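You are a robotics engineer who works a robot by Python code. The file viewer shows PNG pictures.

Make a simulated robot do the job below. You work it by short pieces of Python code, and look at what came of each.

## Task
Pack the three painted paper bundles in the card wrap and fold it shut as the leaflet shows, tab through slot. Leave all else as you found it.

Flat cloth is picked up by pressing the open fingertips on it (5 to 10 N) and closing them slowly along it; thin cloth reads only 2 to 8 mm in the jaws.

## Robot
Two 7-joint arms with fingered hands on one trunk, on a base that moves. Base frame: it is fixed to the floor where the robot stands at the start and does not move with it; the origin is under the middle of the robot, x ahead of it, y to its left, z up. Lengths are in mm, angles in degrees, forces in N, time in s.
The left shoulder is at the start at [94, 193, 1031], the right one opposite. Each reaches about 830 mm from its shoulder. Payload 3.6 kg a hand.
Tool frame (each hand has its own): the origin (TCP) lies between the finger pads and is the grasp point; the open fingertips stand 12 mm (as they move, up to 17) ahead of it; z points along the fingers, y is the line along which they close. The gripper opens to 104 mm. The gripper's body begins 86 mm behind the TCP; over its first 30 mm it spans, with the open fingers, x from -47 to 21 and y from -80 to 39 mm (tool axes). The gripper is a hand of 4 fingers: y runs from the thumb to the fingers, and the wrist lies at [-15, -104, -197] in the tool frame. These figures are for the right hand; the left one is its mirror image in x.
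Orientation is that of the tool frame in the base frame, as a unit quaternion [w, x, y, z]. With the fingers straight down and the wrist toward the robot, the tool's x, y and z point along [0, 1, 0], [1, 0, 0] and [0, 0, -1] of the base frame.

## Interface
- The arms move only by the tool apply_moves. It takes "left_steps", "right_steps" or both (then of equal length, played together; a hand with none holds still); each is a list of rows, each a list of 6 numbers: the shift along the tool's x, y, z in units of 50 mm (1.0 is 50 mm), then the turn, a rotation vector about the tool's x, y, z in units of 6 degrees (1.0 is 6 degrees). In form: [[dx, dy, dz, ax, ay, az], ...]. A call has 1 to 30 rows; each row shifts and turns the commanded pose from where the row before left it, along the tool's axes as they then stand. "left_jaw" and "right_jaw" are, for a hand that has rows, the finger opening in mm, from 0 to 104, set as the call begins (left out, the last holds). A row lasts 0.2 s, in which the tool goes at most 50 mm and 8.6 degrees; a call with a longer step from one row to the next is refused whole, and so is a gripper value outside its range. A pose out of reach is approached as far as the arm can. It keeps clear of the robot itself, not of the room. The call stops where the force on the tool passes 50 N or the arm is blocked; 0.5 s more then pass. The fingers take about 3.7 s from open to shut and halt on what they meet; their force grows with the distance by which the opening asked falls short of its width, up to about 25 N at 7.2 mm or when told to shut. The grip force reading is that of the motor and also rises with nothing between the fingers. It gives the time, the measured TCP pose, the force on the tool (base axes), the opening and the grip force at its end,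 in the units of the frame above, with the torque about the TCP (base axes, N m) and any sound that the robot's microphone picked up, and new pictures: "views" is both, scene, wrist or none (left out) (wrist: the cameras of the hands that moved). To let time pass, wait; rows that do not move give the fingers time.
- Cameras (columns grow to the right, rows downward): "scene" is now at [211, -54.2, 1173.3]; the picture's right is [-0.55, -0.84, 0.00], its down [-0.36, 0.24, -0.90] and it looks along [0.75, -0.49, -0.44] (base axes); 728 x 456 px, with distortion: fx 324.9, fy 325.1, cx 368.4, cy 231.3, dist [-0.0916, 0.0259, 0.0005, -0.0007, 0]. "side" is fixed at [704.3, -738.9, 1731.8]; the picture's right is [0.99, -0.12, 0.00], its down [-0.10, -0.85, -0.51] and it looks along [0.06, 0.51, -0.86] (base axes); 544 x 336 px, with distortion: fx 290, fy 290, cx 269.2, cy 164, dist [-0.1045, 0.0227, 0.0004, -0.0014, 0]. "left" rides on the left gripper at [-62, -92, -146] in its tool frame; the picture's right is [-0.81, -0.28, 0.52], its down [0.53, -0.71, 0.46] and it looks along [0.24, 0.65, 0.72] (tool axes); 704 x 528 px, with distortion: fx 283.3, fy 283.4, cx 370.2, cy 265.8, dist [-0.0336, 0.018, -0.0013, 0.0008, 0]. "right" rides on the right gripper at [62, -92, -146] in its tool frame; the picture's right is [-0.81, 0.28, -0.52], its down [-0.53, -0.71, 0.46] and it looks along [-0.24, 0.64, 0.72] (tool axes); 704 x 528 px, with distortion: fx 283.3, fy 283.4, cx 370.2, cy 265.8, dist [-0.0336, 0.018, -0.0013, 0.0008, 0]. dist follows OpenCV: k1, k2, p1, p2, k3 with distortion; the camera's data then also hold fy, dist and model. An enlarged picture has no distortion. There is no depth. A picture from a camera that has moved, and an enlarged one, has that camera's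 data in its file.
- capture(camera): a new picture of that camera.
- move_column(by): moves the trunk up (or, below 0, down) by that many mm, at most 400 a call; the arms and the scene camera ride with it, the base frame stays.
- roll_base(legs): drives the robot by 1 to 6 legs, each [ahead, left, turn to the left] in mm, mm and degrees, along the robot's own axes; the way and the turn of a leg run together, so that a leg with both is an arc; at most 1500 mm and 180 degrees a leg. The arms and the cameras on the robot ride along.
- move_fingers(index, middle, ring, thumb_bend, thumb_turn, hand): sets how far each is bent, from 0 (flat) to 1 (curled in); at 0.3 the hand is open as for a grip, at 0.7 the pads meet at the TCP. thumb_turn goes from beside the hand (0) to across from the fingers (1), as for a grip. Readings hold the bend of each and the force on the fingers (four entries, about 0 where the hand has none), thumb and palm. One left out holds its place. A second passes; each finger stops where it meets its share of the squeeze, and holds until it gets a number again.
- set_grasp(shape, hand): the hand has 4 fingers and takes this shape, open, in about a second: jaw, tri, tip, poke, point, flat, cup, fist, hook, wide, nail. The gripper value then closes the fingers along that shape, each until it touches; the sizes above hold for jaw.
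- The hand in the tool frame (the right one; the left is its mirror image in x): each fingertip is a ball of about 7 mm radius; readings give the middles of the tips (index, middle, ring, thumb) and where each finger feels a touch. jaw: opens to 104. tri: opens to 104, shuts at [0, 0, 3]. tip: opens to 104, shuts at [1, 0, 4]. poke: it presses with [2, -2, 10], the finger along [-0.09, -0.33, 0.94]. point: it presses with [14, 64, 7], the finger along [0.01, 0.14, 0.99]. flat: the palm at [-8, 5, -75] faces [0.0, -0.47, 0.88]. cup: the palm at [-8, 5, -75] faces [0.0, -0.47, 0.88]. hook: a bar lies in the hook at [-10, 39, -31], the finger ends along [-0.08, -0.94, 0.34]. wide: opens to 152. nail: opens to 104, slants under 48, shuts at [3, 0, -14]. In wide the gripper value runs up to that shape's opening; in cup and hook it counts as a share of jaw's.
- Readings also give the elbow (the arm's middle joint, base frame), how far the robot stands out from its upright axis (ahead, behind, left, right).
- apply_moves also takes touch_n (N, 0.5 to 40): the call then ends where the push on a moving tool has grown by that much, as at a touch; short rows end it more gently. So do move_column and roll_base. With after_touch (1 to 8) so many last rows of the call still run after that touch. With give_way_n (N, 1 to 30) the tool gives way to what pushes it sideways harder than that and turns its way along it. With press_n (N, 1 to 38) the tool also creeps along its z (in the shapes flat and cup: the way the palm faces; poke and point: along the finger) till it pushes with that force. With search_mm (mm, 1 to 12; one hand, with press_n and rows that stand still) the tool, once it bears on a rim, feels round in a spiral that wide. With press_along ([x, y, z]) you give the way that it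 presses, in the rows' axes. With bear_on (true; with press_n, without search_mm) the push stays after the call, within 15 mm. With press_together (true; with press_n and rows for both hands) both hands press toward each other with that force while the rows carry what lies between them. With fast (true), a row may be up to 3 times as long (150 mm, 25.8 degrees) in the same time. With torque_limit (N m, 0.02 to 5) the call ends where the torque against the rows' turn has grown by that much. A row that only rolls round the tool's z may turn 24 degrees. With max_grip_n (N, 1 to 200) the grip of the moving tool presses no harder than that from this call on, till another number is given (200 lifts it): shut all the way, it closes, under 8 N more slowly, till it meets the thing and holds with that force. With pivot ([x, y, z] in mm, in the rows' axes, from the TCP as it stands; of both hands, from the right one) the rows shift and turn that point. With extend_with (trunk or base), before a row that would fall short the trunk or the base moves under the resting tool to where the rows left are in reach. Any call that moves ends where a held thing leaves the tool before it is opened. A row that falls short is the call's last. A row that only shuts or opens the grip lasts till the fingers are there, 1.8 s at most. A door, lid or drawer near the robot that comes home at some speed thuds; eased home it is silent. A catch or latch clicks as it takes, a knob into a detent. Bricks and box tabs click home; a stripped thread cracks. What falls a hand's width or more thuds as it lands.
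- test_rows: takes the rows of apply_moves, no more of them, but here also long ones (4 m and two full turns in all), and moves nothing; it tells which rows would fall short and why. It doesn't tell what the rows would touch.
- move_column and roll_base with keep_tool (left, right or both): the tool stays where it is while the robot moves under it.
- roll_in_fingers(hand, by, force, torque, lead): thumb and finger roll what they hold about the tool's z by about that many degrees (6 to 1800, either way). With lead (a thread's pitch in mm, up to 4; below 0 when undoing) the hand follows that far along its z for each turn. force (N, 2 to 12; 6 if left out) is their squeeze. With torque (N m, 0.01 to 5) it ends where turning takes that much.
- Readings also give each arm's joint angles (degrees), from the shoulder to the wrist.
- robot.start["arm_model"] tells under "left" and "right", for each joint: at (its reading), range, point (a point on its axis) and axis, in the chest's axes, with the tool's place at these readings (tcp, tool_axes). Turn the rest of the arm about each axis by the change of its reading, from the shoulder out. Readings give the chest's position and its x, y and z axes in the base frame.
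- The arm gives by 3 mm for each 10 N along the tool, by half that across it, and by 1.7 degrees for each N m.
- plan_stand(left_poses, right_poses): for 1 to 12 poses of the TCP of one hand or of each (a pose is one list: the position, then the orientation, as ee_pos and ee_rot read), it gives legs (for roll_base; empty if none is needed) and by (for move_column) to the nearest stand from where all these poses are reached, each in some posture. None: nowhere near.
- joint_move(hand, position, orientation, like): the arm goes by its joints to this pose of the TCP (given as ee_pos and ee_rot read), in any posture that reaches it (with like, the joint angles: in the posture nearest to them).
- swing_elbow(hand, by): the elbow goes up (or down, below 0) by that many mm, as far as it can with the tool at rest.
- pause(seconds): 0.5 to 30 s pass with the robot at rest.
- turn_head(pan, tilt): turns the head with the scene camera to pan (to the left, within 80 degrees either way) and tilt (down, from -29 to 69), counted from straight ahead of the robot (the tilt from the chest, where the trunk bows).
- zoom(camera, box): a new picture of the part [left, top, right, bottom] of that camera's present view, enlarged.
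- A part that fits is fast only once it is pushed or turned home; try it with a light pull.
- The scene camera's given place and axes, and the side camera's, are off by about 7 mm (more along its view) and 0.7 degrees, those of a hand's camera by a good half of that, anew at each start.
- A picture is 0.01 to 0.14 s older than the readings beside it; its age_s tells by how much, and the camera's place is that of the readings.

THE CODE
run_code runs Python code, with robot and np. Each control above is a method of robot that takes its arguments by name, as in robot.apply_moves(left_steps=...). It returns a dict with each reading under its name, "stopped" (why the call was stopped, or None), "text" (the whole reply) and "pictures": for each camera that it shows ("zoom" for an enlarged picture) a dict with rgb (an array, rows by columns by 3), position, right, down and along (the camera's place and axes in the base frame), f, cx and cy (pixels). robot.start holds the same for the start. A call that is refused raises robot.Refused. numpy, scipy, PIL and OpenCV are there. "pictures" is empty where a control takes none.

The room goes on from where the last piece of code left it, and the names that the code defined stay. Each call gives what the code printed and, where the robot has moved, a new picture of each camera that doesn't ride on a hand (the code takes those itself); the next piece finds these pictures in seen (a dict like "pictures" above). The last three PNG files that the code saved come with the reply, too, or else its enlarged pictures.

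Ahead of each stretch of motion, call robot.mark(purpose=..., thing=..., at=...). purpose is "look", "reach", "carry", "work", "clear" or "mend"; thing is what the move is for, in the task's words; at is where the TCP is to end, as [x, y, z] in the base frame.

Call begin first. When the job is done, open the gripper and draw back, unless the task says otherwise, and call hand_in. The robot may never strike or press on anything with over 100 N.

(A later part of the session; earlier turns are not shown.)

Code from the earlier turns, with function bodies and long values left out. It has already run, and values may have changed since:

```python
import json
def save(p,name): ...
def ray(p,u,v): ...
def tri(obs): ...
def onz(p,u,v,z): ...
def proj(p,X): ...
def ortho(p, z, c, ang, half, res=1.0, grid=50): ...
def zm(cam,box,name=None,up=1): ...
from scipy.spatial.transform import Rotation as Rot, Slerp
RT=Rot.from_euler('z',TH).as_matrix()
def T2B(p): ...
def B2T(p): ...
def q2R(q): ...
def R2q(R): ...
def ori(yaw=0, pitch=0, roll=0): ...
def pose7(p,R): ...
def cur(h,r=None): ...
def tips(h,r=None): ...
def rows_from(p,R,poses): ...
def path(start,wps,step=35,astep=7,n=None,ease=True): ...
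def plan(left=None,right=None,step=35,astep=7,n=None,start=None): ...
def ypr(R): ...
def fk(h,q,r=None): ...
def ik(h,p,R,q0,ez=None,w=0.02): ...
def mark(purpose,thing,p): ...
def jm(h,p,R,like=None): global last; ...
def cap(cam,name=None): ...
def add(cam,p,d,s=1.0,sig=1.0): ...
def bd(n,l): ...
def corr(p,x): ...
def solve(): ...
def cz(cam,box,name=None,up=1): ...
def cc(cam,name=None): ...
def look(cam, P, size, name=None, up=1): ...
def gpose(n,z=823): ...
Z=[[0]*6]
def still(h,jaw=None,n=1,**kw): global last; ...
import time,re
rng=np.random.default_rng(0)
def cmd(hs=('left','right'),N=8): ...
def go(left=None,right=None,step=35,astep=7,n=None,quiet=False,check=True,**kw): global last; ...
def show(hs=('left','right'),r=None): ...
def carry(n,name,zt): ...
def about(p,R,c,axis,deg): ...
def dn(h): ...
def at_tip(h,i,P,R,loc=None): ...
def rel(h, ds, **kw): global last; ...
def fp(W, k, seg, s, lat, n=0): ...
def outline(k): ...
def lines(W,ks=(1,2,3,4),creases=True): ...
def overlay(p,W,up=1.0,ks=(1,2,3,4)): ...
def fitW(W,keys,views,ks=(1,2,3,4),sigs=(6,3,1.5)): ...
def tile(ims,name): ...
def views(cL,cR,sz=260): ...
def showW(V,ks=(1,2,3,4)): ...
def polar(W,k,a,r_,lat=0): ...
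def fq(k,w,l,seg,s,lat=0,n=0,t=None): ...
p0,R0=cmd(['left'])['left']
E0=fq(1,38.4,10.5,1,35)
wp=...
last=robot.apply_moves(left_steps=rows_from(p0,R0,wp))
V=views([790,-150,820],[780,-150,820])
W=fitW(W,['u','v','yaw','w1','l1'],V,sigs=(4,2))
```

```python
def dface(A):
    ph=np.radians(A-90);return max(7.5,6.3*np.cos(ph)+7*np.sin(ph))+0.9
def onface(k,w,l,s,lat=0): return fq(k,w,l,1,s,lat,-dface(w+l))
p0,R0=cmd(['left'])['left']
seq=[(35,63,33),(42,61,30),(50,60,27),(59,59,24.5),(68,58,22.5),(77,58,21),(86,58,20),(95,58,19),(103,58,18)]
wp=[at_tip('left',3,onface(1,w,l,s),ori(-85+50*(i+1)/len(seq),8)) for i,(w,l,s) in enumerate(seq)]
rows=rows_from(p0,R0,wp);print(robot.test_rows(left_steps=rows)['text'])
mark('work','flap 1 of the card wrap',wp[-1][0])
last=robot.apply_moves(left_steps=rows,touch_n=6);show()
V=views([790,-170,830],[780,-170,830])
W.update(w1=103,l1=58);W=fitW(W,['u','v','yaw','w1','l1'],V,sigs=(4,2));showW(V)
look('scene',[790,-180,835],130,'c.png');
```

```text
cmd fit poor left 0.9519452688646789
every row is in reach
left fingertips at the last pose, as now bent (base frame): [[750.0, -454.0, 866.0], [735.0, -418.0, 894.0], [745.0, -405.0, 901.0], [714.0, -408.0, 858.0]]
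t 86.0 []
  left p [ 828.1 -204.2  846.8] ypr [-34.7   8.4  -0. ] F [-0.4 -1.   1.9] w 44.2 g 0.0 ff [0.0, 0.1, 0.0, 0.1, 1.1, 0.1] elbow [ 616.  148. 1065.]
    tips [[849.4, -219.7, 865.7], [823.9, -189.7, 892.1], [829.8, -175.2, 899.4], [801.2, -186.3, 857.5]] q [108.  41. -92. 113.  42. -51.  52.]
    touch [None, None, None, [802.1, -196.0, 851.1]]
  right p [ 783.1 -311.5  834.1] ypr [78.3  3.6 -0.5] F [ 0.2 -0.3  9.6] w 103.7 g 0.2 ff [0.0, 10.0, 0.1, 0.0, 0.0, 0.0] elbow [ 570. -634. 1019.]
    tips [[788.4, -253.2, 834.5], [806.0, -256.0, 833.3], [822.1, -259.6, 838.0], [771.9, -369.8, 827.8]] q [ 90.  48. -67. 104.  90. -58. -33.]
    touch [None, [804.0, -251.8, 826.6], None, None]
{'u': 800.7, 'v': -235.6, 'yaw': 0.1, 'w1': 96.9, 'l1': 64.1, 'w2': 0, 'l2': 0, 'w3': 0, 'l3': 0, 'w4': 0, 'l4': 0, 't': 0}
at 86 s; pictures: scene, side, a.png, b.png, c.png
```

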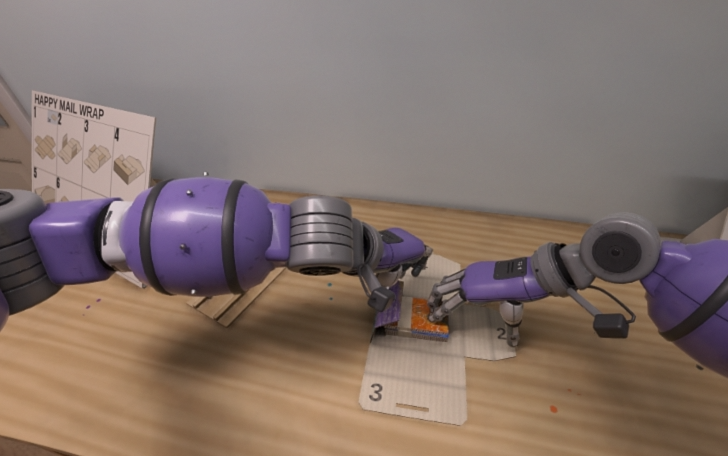

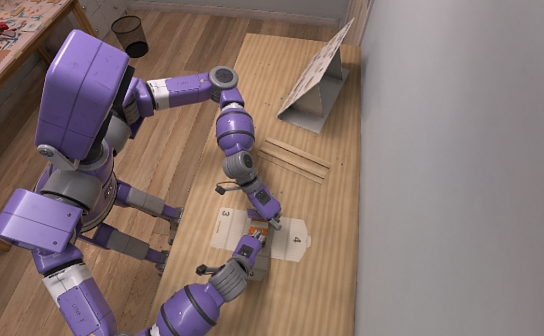

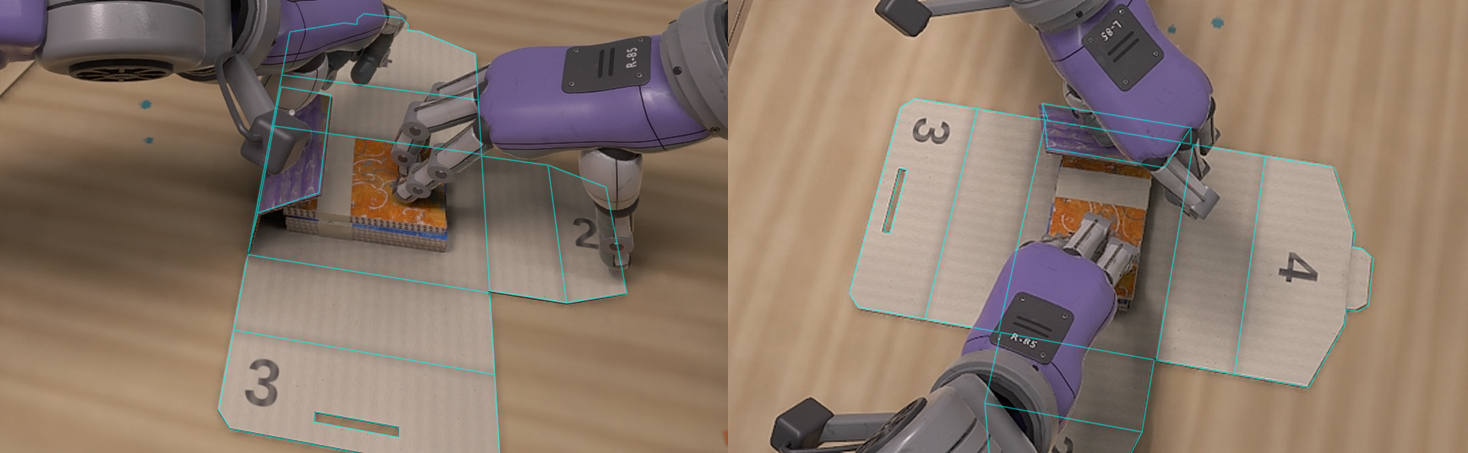

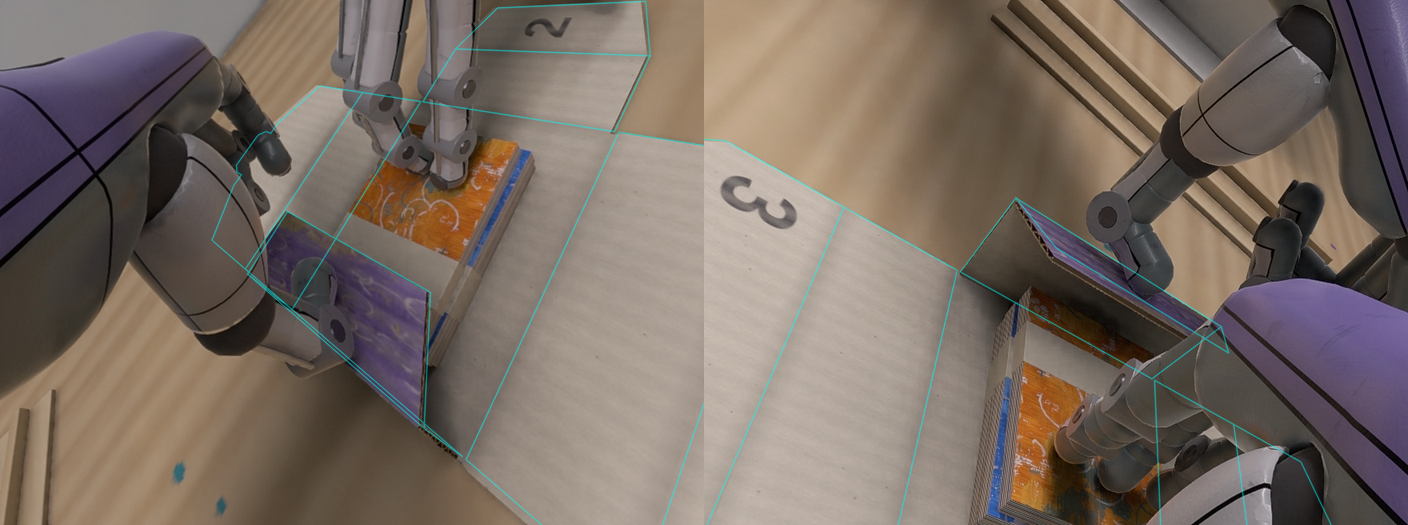

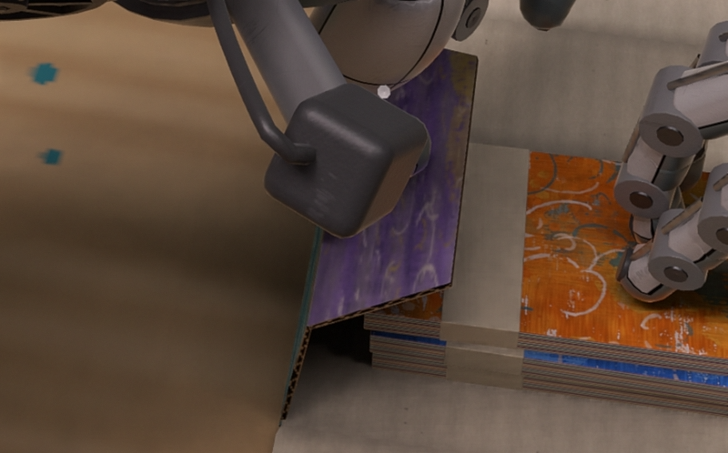

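```python
p0,R0=cmd(['left'])['left']
mark('work','flap 1 of the card wrap',p0+[0,-5,-2])
go(left=[(p0+[0,-5,-2],R0)],n=2,quiet=True)
pr,Rr=cur('right')
mark('reach','flap 2 of the card wrap',[803,-368,850])
go(left=[(p0+[0,10,14],R0),([812,-175,880],ori(-55,6))],right=[(pr+[0,-12,14],Rr),([803,-368,850],ori(85,4))],n=6)
V=views([790,-170,830],[780,-170,830])
W.update(w1=90,l1=56);W=fitW(W,['u','v','yaw','w1','l1'],V,sigs=(4,2));showW(V)
look('scene',[790,-180,835],130,'c.png');
```

```text
cmd fit poor left 0.9103492786159242
cmd fit poor left 0.8717967017695822
cmd fit poor left 0.9379846965200197
t 88.8 []
  left p [ 811.2 -174.1  879. ] ypr [-55.2   6.    0.1] F [ 0.4 -0.2  0.5] w 44.2 g 0.0 ff [0.1, 0.0, 0.0, 0.1, 0.0, 0.1] elbow [ 600.  178. 1107.]
    tips [[826.2, -196.7, 896.9], [813.4, -160.5, 924.7], [824.1, -149.3, 932.3], [791.5, -149.8, 890.8]] q [117.  48. -97. 110.  76. -40.  13.]
  right p [ 802.4 -368.1  850.1] ypr [85.3  4.4  0.2] F [ 0.6 -0.7  0.2] w 103.2 g 0.1 ff [0.1, 0.1, 0.1, 0.0, 0.0, 0.0] elbow [ 565. -645. 1029.]
    tips [[800.6, -309.7, 851.5], [818.4, -310.2, 850.0], [834.9, -312.0, 854.5], [798.3, -427.3, 842.9]] q [ 91.  51. -63.  94. 103. -67. -53.]
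{'u': 800.5, 'v': -235.4, 'yaw': -0.0, 'w1': 92.3, 'l1': 61.5, 'w2': 0, 'l2': 0, 'w3': 0, 'l3': 0, 'w4': 0, 'l4': 0, 't': 0}
at 89 s; pictures: scene, side, a.png, b.png, c.png
```

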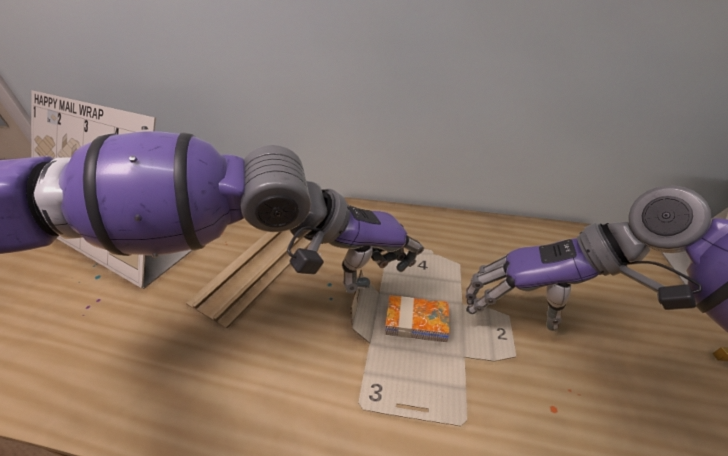

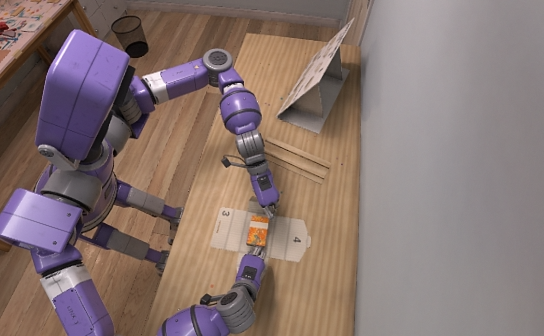

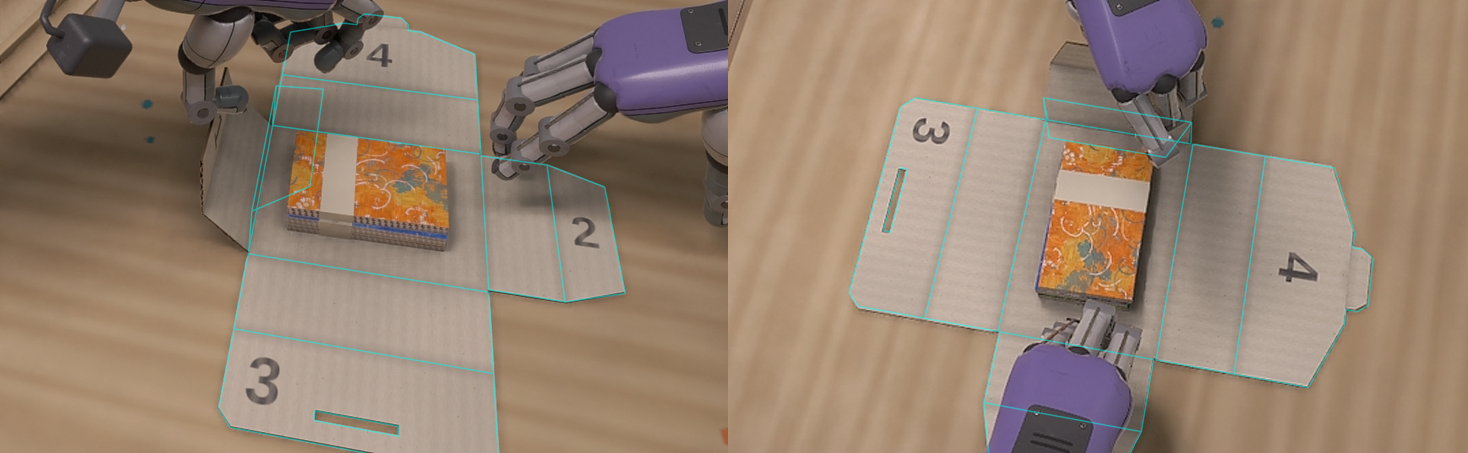

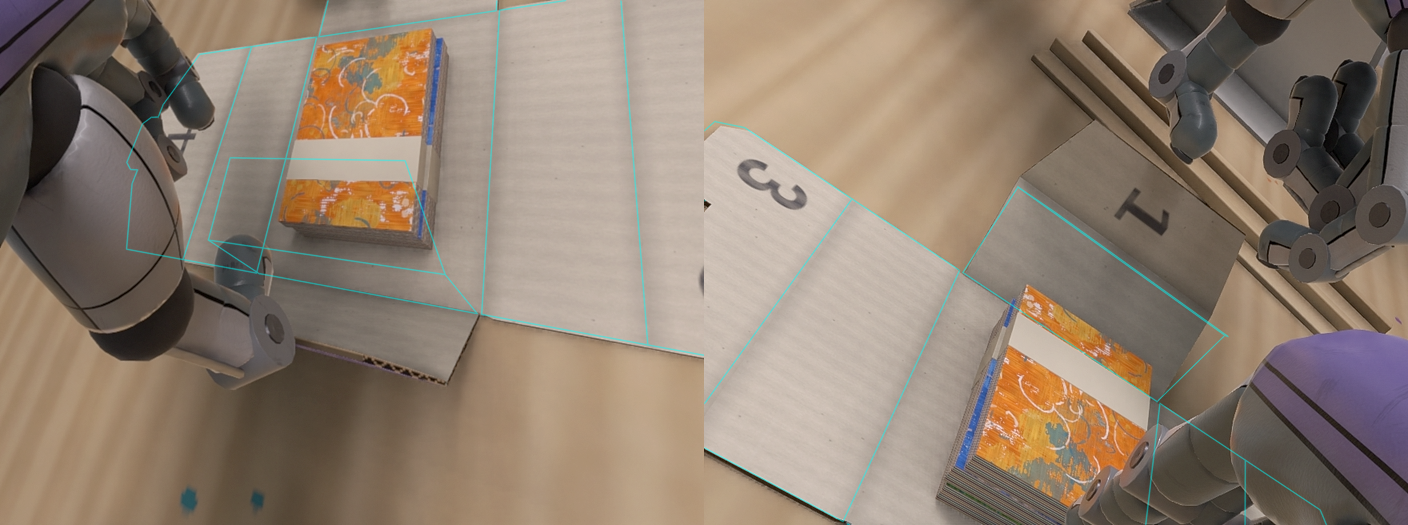

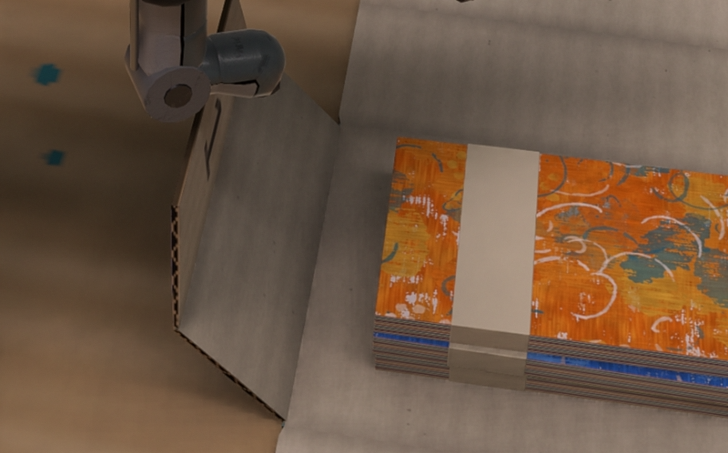

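```python
W.update(w1=50,l1=32);W=fitW(W,['w1','l1'],V,sigs=(4,2));showW(V)
print(fp(W,1,1,35,0))
```

```text
{'u': 800.5, 'v': -235.4, 'yaw': -0.0, 'w1': 49.3, 'l1': 39.6, 'w2': 0, 'l2': 0, 'w3': 0, 'l3': 0, 'w4': 0, 'l4': 0, 't': 0}
[ 800.5 -135.7  869.3]
at 89 s; pictures: a.png, b.png
```

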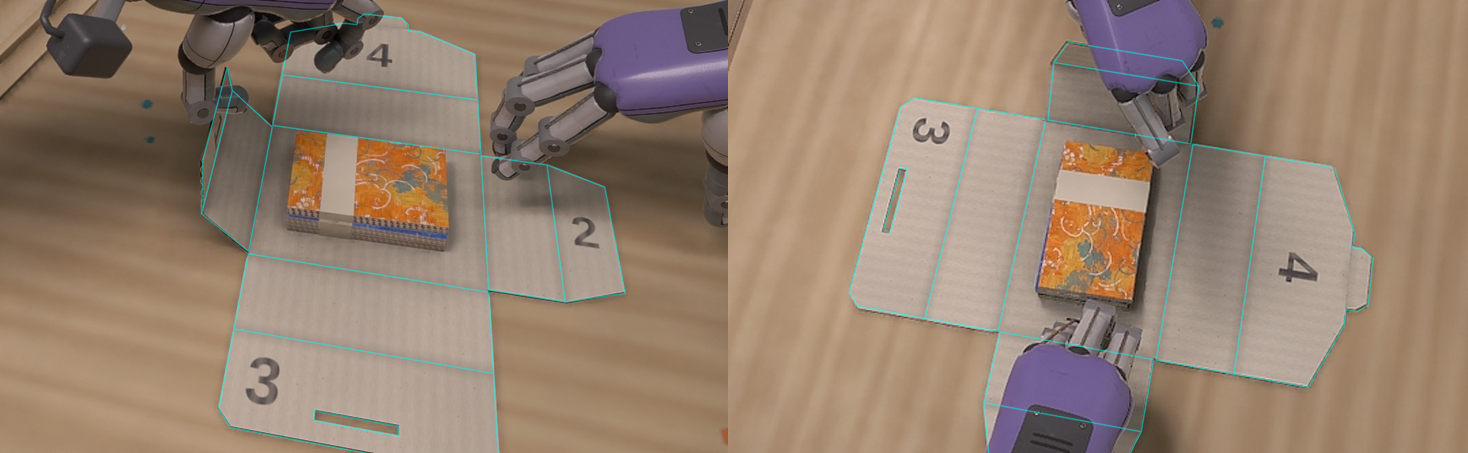

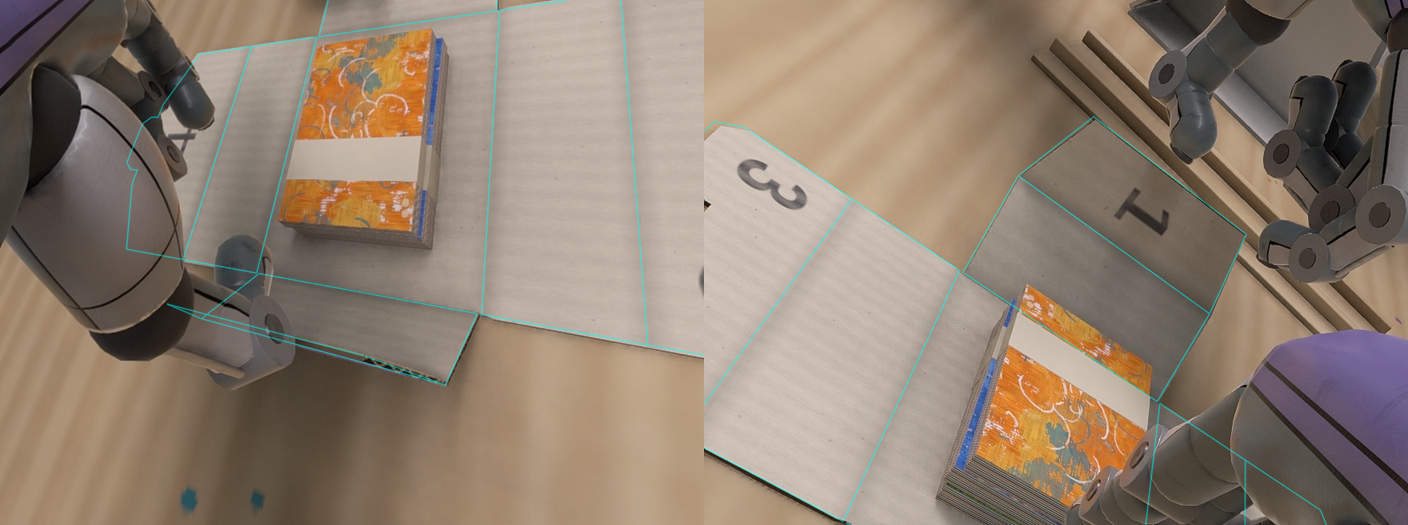

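```python
def cmd(hs=('left','right'),N=10):
    D=rng.uniform(-3,3,(N,3));out={};Y={h:[] for h in hs}
    for d in D:
        t=robot.test_rows(**{h+'_steps':[[float(x) for x in d]+[0,0,0]] for h in hs})['text']
        for h in hs:
            Y[h].append(json.loads(re.search(h+r' fingertips at the last pose[^\[]*(\[\[.*\]\])',t).group(1)))
    for h in hs:
        X=np.array(last[h+'_fingertips']).mean(0)+50*D;y=np.array(Y[h]).mean(1)@RT
        Rr,e=Rot.align_vectors(y-y.mean(0),X-X.mean(0));R=Rr.as_matrix()
        out[h]=(y.mean(0)-R@X.mean(0),R)
        if e/np.sqrt(N)>0.8: print('cmd fit poor',h,e/np.sqrt(N))
    return out
mark('reach','flap 2 of the card wrap',[803,-368,797])
last=robot.set_grasp(shape='nail',hand='right')
RR=ori(85,4);RLh=ori(-78,2)
go(left=[([798,-162,892],ori(-70,4)),([789,-159,886],RLh)],right=[at_tip('right',3,[800,-398,822],RR,[1.2,-29.6,-14.9])],n=8,left_jaw=104,right_jaw=44)
print(last['right_fingertips'])
look('scene',[790,-235,835],420,'c.png',1.5);
```

```text
t 96.0 []
  left p [ 788.2 -158.7  885.7] ypr [-78.3   2.1  -0. ] F [1.  0.1 0.5] w 103.7 g 0.1 ff [0.0, 0.0, 0.0, 0.1, 0.1, 0.0] elbow [ 600.  177. 1108.]
    tips [[799.9, -216.0, 885.9], [796.3, -150.3, 932.0], [810.6, -144.7, 939.7], [776.7, -101.0, 881.6]] q [117.  48. -93. 104. 103. -49. -29.]
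  right p [ 803.  -367.9  807.1] ypr [85.1  3.8  0.1] F [ 0.3 -0.  -0.5] w 43.3 g 0.2 ff [0.0, 0.0, 0.0, 0.1, 0.0, 0.0] elbow [ 563. -636. 1011.]
    tips [[804.9, -339.1, 823.8], [811.2, -376.2, 853.6], [827.7, -380.7, 861.1], [799.1, -398.7, 819.9]] q [ 87.  49. -64.  91. 101. -64. -56.]
[[0.6, 29.9, -14.7], [-8.8, -4.4, -46.9], [-25.6, -7.0, -54.7], [1.3, -30.1, -14.8]]
at 96 s; pictures: scene, side, c.png
```

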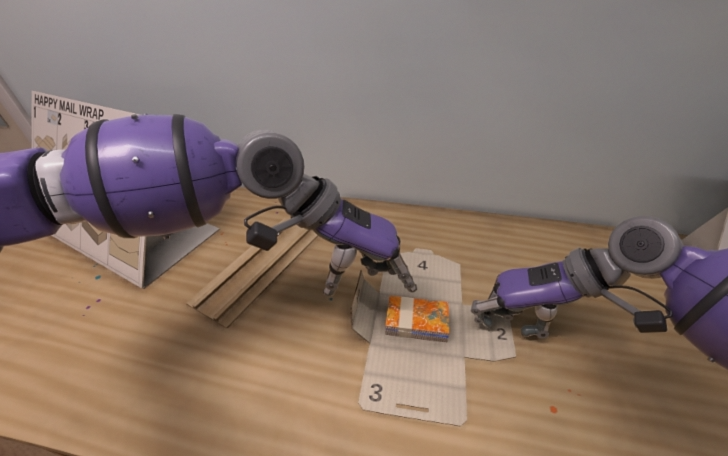

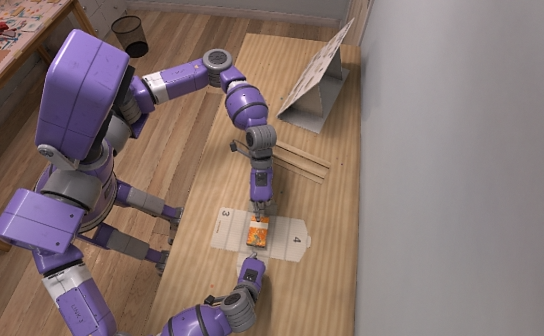

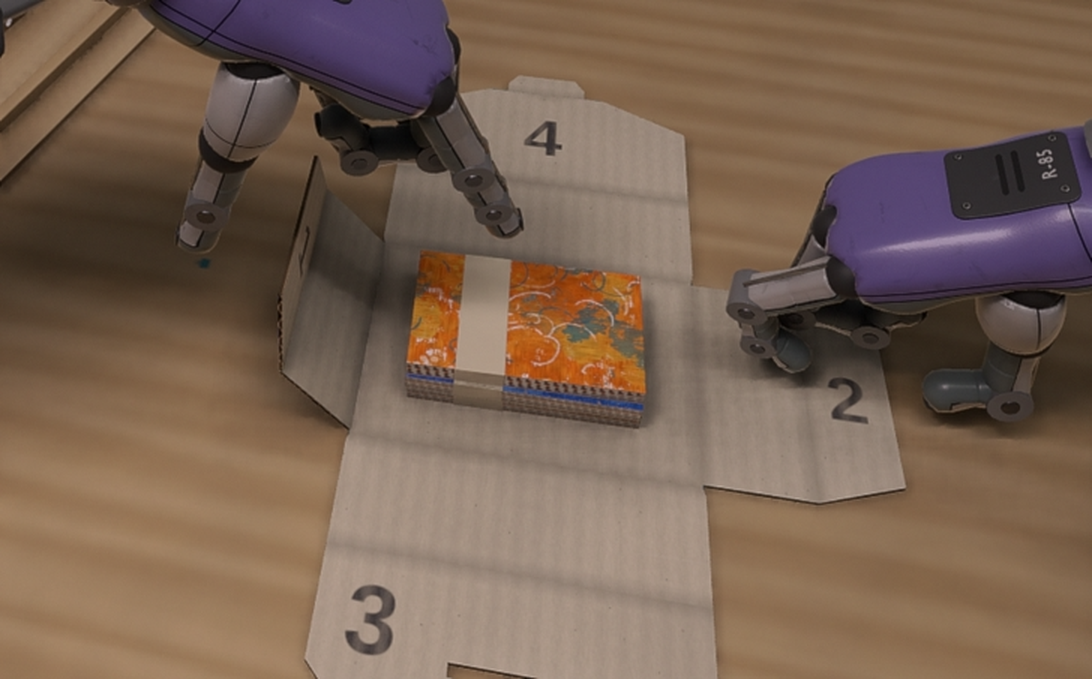

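```python
V=views([790,-170,830],[780,-170,830]);print(fitW(W,['w1','l1'],V,sigs=(2,)))
mark('reach','paper bundles in the card wrap',[789,-159,833])
go(left=[([789,-159,834],RLh)],right=[at_tip('right',3,[800,-396,809],RR)],n=5,quiet=True)
still('left',None,5,press_n=10,bear_on=True,press_along=dn('left'))
mark('work','flap 2 of the card wrap',cur('right')[0]+[0,9.5,0])
rel('right',[[0,0,0]]+[[0,1.6,0]]*6,press_n=2,press_along=dn('right'))
show(['left'])
T=tips('right')
look('scene',T[3],60,'a.png');look('right',T[3],60,'b.png');look('left',T[3],60,'c.png');
```

```text
{'u': 800.5, 'v': -235.4, 'yaw': -0.0, 'w1': 51.5, 'l1': 35.6, 'w2': 0, 'l2': 0, 'w3': 0, 'l3': 0, 'w4': 0, 'l4': 0, 't': 0}
t 98.8 []
  left p [ 790.1 -159.8  828.3] ypr [-78.3   3.3   0.3] F [-0.8  1.5  6.4] w 103.7 g 0.1 ff [8.7, 0.1, 0.0, 0.0, 0.1, 0.0] elbow [ 601.  172. 1081.]
    tips [[802.1, -217.3, 829.8], [797.7, -150.4, 874.5], [812.0, -144.7, 882.2], [778.6, -102.2, 822.9]] q [111.  46. -95. 101. 101. -43. -33.]
    touch [[801.5, -218.3, 825.5], None, None, None]
t 100.7 []
  right p [ 804.9 -356.8  795.5] ypr [85.2  3.6 -0.1] F [ 0.7 -2.1  2.5] w 44.0 g 0.1 ff [0.1, 0.1, 0.1, 0.0, 5.0, 0.0] elbow [ 567. -630. 1006.]
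    tips [[806.7, -328.0, 812.1], [812.9, -364.9, 842.0], [829.4, -369.4, 849.7], [801.8, -389.0, 808.5]] q [ 87.  47. -66.  90. 100. -62. -56.]
    touch [None, None, None, [801.3, -383.8, 800.5]]
t 100.7 []
  left p [ 791.2 -161.   829.6] ypr [-78.2   3.5   0.3] F [-1.  -1.5 11.6] w 96.6 g 0.0 ff [11.1, 0.0, 0.0, 0.0, 0.1, 0.0] elbow [ 601.  173. 1079.]
    tips [[802.7, -217.6, 831.0], [798.7, -151.4, 875.7], [813.0, -145.5, 883.5], [779.6, -103.4, 824.0]] q [110.  46. -95. 101. 101. -42. -33.]
    touch [[801.6, -220.8, 826.2], None, None, None]
at 104 s; pictures: scene, side, a.png, b.png, c.png
```

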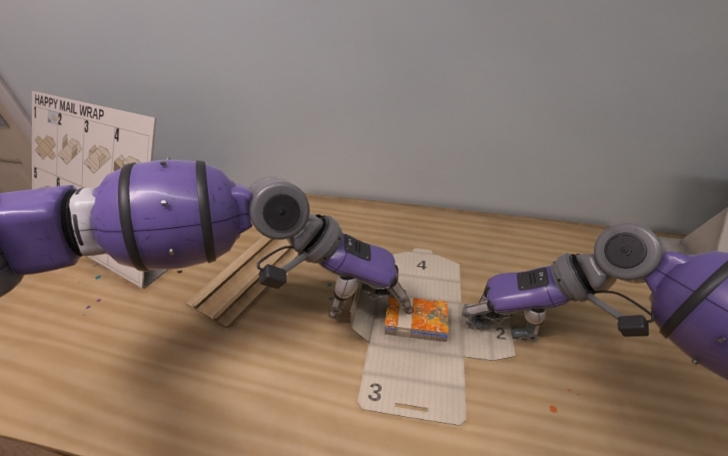

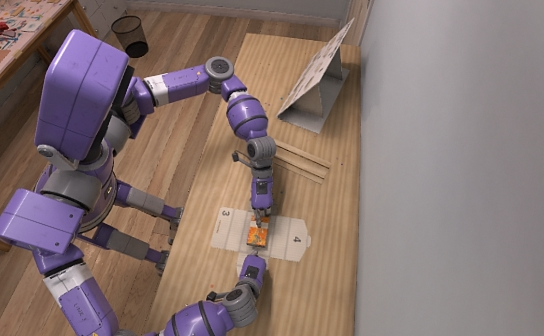

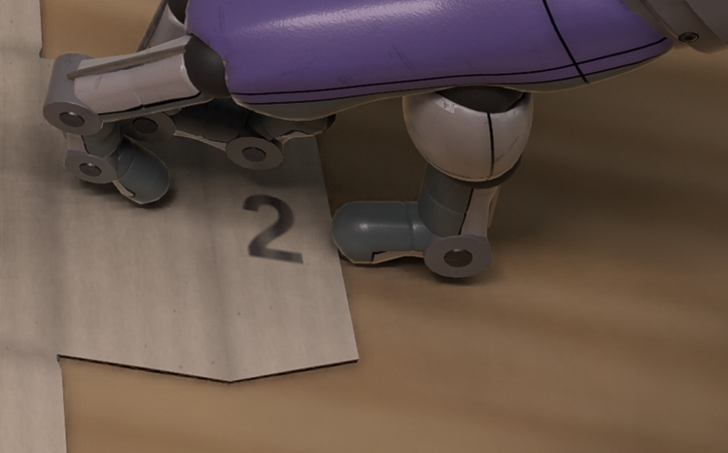

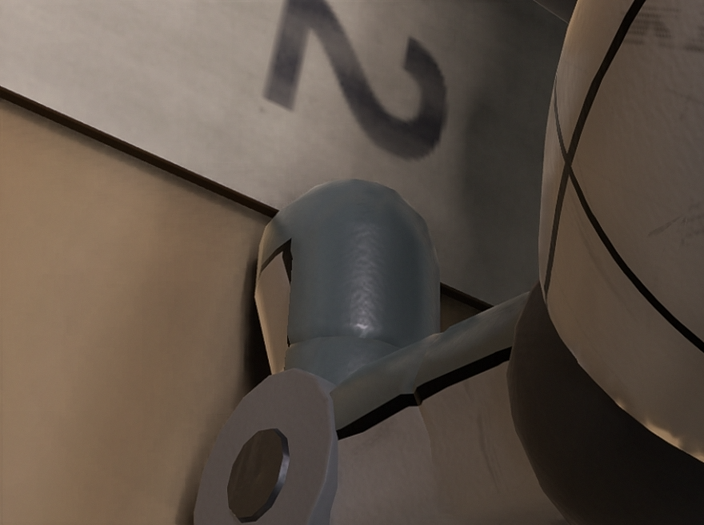

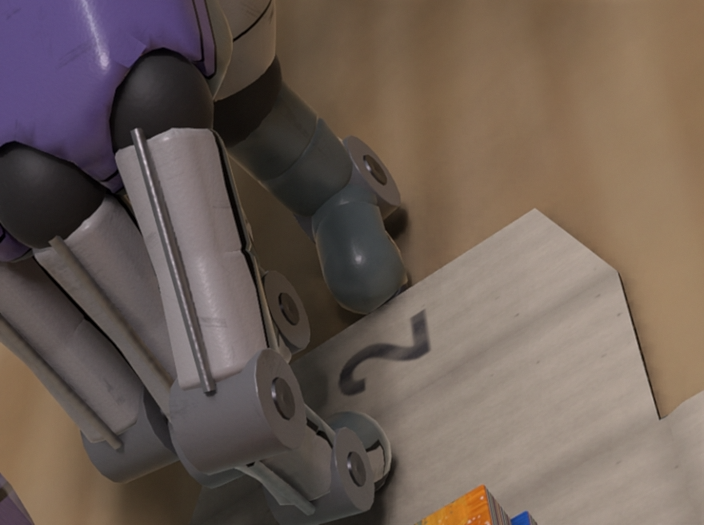

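```python
mark('work','flap 2 of the card wrap',cur('right')[0]+[0,6,24])
rel('right',[[0,0.4,1.5],[0,0.3,1.5],[0,0.3,2],[0,0.4,3],[0,0.6,4],[0,0.9,4],[0,1.0,4],[0,1.2,4]])
show(['left'])
T=tips('right')
V=views([790,-320,820],[780,-320,820])
look('left',T[3],60,'c.png');
W.update(w1=50,l1=38,w2=10,l2=14);W=fitW(W,['u','v','yaw','w2','l2'],V,sigs=(3,1.5));showW(V)
```

```text
t 107.1 []
  right p [ 804.6 -350.9  817.3] ypr [85.1  3.8  0. ] F [-0.1 -1.3  0.9] w 43.4 g 0.1 ff [0.1, 0.0, 0.1, 0.1, 1.9, 0.0] elbow [ 572. -632. 1013.]
    tips [[806.4, -322.1, 834.0], [812.7, -359.1, 863.8], [829.2, -363.6, 871.4], [801.3, -381.7, 830.4]] q [ 89.  48. -65.  92. 100. -64. -53.]
    touch [None, None, None, [804.8, -374.8, 822.2]]
t 107.1 []
  left p [ 789.8 -162.6  829.6] ypr [-78.1   3.5   0.3] F [-0.4 -1.5 10.8] w 96.2 g 0.0 ff [10.6, 0.1, 0.1, 0.1, 0.0, 0.0] elbow [ 600.  174. 1080.]
    tips [[800.7, -214.8, 830.5], [797.3, -152.9, 875.7], [811.6, -147.1, 883.5], [778.0, -105.0, 824.0]] q [110.  47. -95. 102. 101. -42. -33.]
    touch [[799.4, -219.5, 824.6], None, None, None]
{'u': 800.1, 'v': -232.5, 'yaw': -0.1, 'w1': 50, 'l1': 38, 'w2': 7.7, 'l2': 20.9, 'w3': 0, 'l3': 0, 'w4': 0, 'l4': 0, 't': 0}
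at 111 s; pictures: scene, side, c.png, a.png, b.png
```

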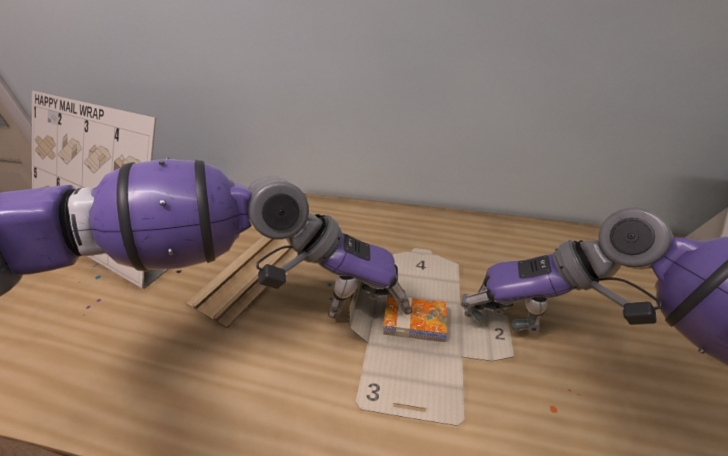

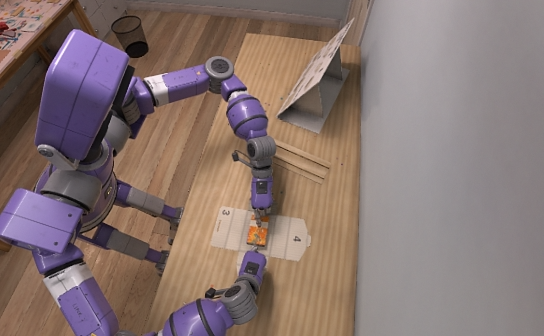

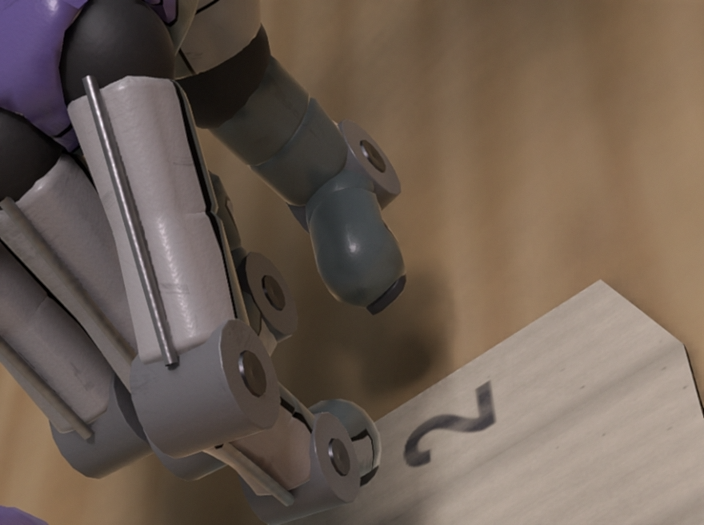

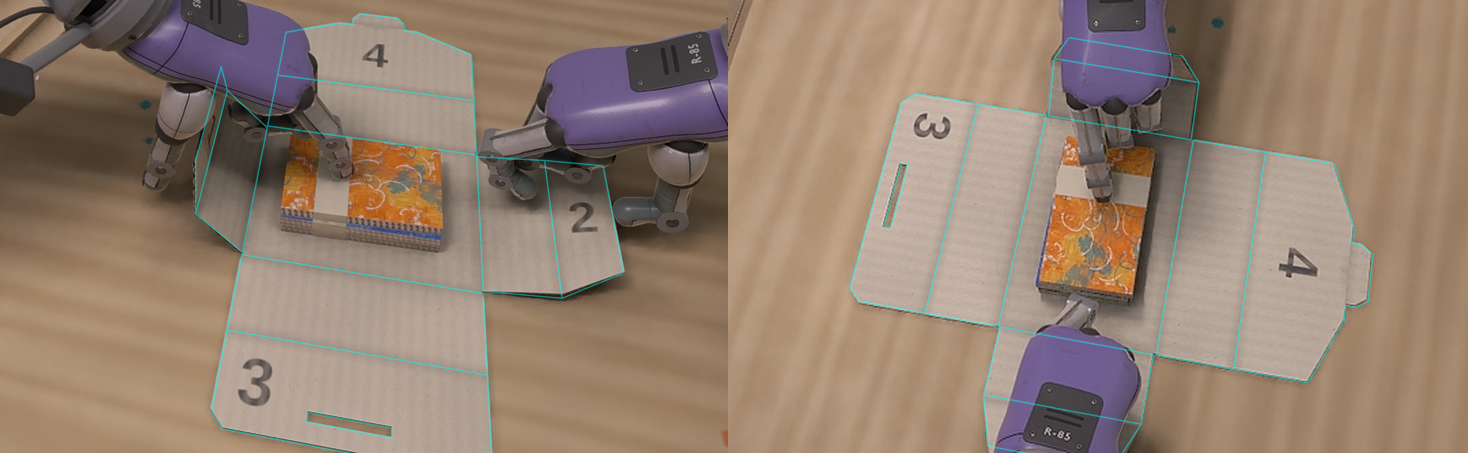

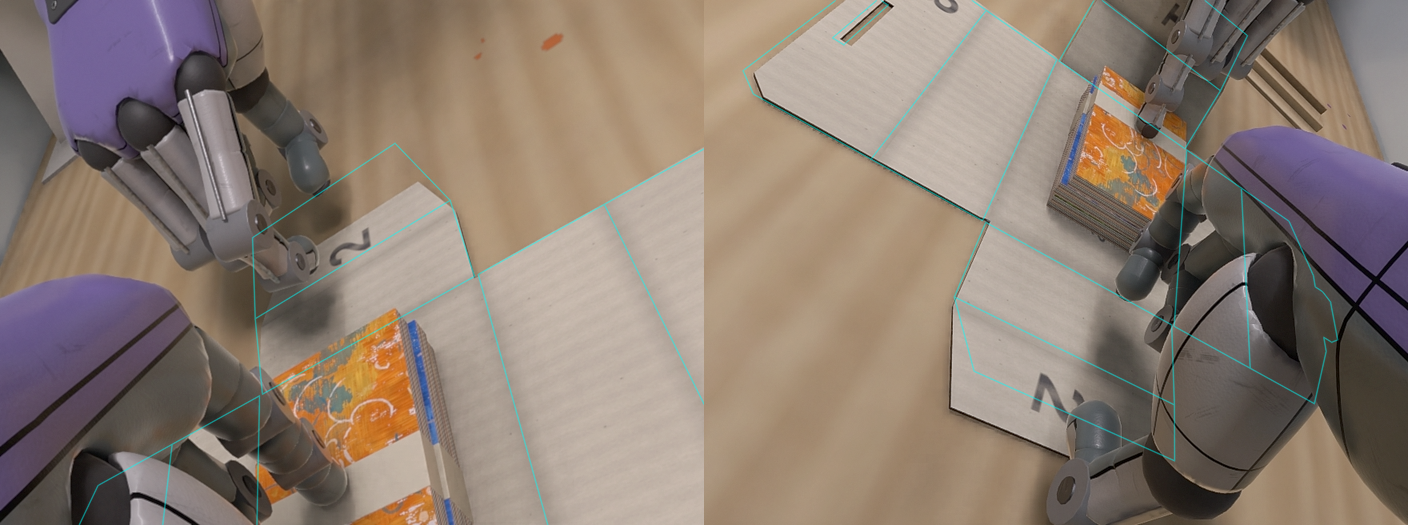

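```python
V=views([790,-330,810],[780,-330,810],200)
look('right',[780,-381,803],60,'c.png');
W.update(w2=1,l2=2);W=fitW(W,['u','v','yaw','w2','l2'],V,sigs=(3,1.5));showW(V)
print(fp(W,2,1,35,0))
```

```text
{'u': 800.1, 'v': -232.3, 'yaw': 0.1, 'w1': 50, 'l1': 38, 'w2': 1.3, 'l2': -2.5, 'w3': 0, 'l3': 0, 'w4': 0, 'l4': 0, 't': 0}
[ 800.4 -381.3  801.9]
at 111 s; pictures: c.png, a.png, b.png
```

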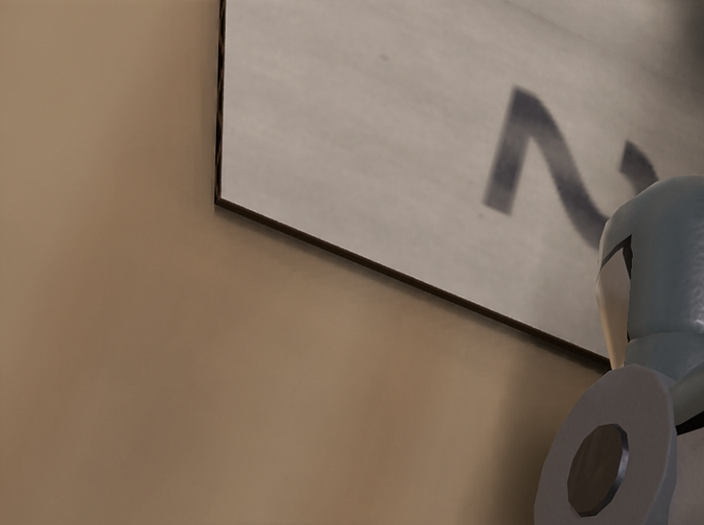

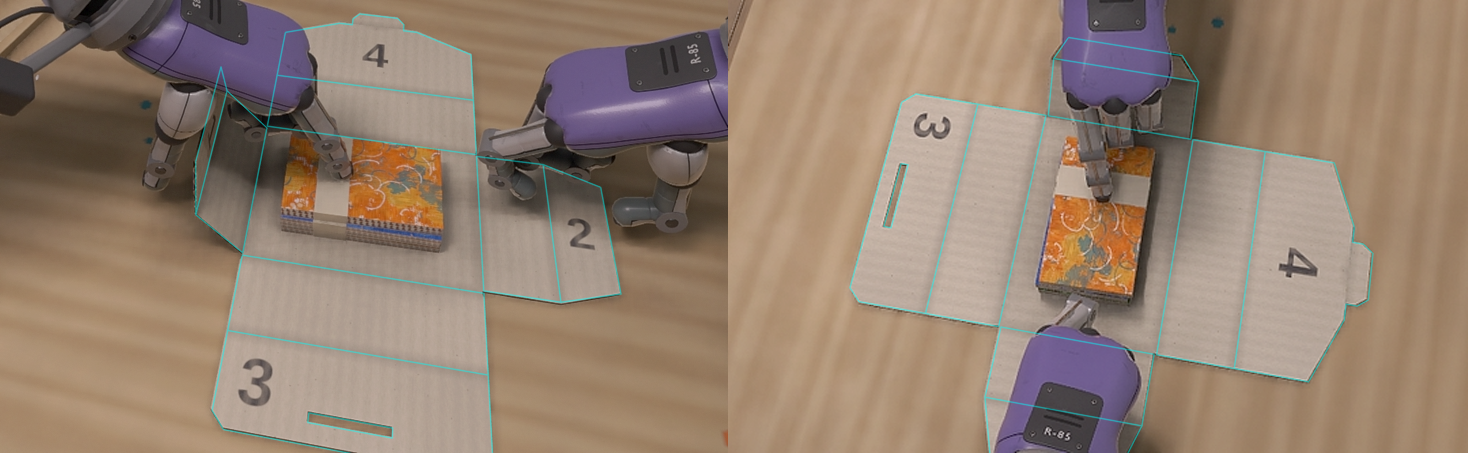

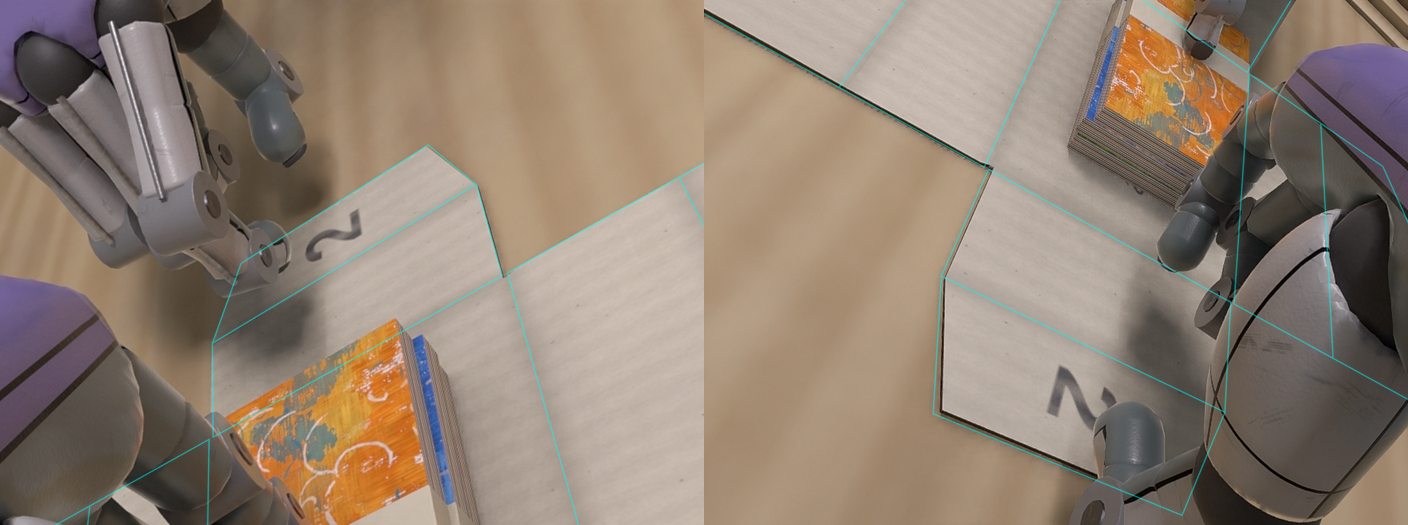

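```python
loc=[1.3,-30.1,-14.8]
mark('mend','flap 2 of the card wrap',at_tip('right',3,[800,-386,808],RR,loc)[0])
go(right=[at_tip('right',3,[800,-392,818],RR,loc),at_tip('right',3,[800,-392,809],RR,loc)],step=7,quiet=True)
rel('right',[[0,0,0]]+[[0,1.6,0]]*4,press_n=1.5,press_along=dn('right'))
p0,R0=cmd(['right'])['right']
E0=polar(W,2,0,78)
angs=[1,2.5,4.5,7,10,14,18,23,28,33,38,43,48,53,58]
wp=[(p0+polar(W,2,a,78-0.4*min(1,a/10))-E0,R0) for a in angs]
mark('work','flap 2 of the card wrap',wp[-1][0])
d=np.array([0,np.cos(np.radians(25)),-np.sin(np.radians(25))])
last=robot.apply_moves(right_steps=rows_from(p0,R0,wp)+Z*5,press_n=2.2,press_along=[float(x) for x in R0.T@d]);show()
V=views([790,-330,830],[780,-330,830],240)
W.update(w2=52,l2=8);W=fitW(W,['u','v','yaw','w2','l2'],V,sigs=(3,1.5));showW(V)
```

```text
t 113.5 []
  right p [ 804.9 -354.8  795.3] ypr [85.   3.8  0. ] F [ 0.6 -1.2  1.5] w 43.4 g 0.1 ff [0.0, 0.1, 0.1, 0.0, 2.0, 0.0] elbow [ 566. -631. 1005.]
    tips [[806.8, -326.0, 812.0], [813.1, -363.1, 841.8], [829.5, -367.7, 849.4], [801.5, -385.7, 808.4]] q [ 86.  47. -65.  90. 100. -62. -56.]
    touch [None, None, None, [801.7, -384.8, 800.0]]
t 122.0 []
  left p [ 790.6 -161.1  831.9] ypr [-78.1   3.5   0.4] F [ 0.4 -0.5 10.8] w 96.3 g 0.1 ff [10.6, 0.1, 0.0, 0.0, 0.0, 0.0] elbow [ 598.  172. 1080.]
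    tips [[801.1, -211.9, 831.1], [798.0, -151.4, 878.1], [812.3, -145.6, 885.8], [778.9, -103.5, 826.3]] q [111.  47. -95. 102. 101. -43. -33.]
    touch [[799.4, -218.1, 826.6], None, None, None]
  right p [ 803.6 -315.4  858.3] ypr [85.1  3.8  0. ] F [ 0.  -0.   0.2] w 43.4 g 0.1 ff [0.0, 0.0, 0.0, 0.0, 0.0, 0.1] elbow [ 586. -614. 1020.]
    tips [[805.4, -286.6, 875.0], [811.7, -323.6, 904.8], [828.2, -328.1, 912.4], [800.3, -346.2, 871.4]] q [ 92.  44. -63.  95.  98. -66. -44.]
{'u': 800.1, 'v': -230.0, 'yaw': 0.2, 'w1': 50, 'l1': 38, 'w2': 54.4, 'l2': 0.0, 'w3': 0, 'l3': 0, 'w4': 0, 'l4': 0, 't': 0}
at 126 s; pictures: scene, side, a.png, b.png
```

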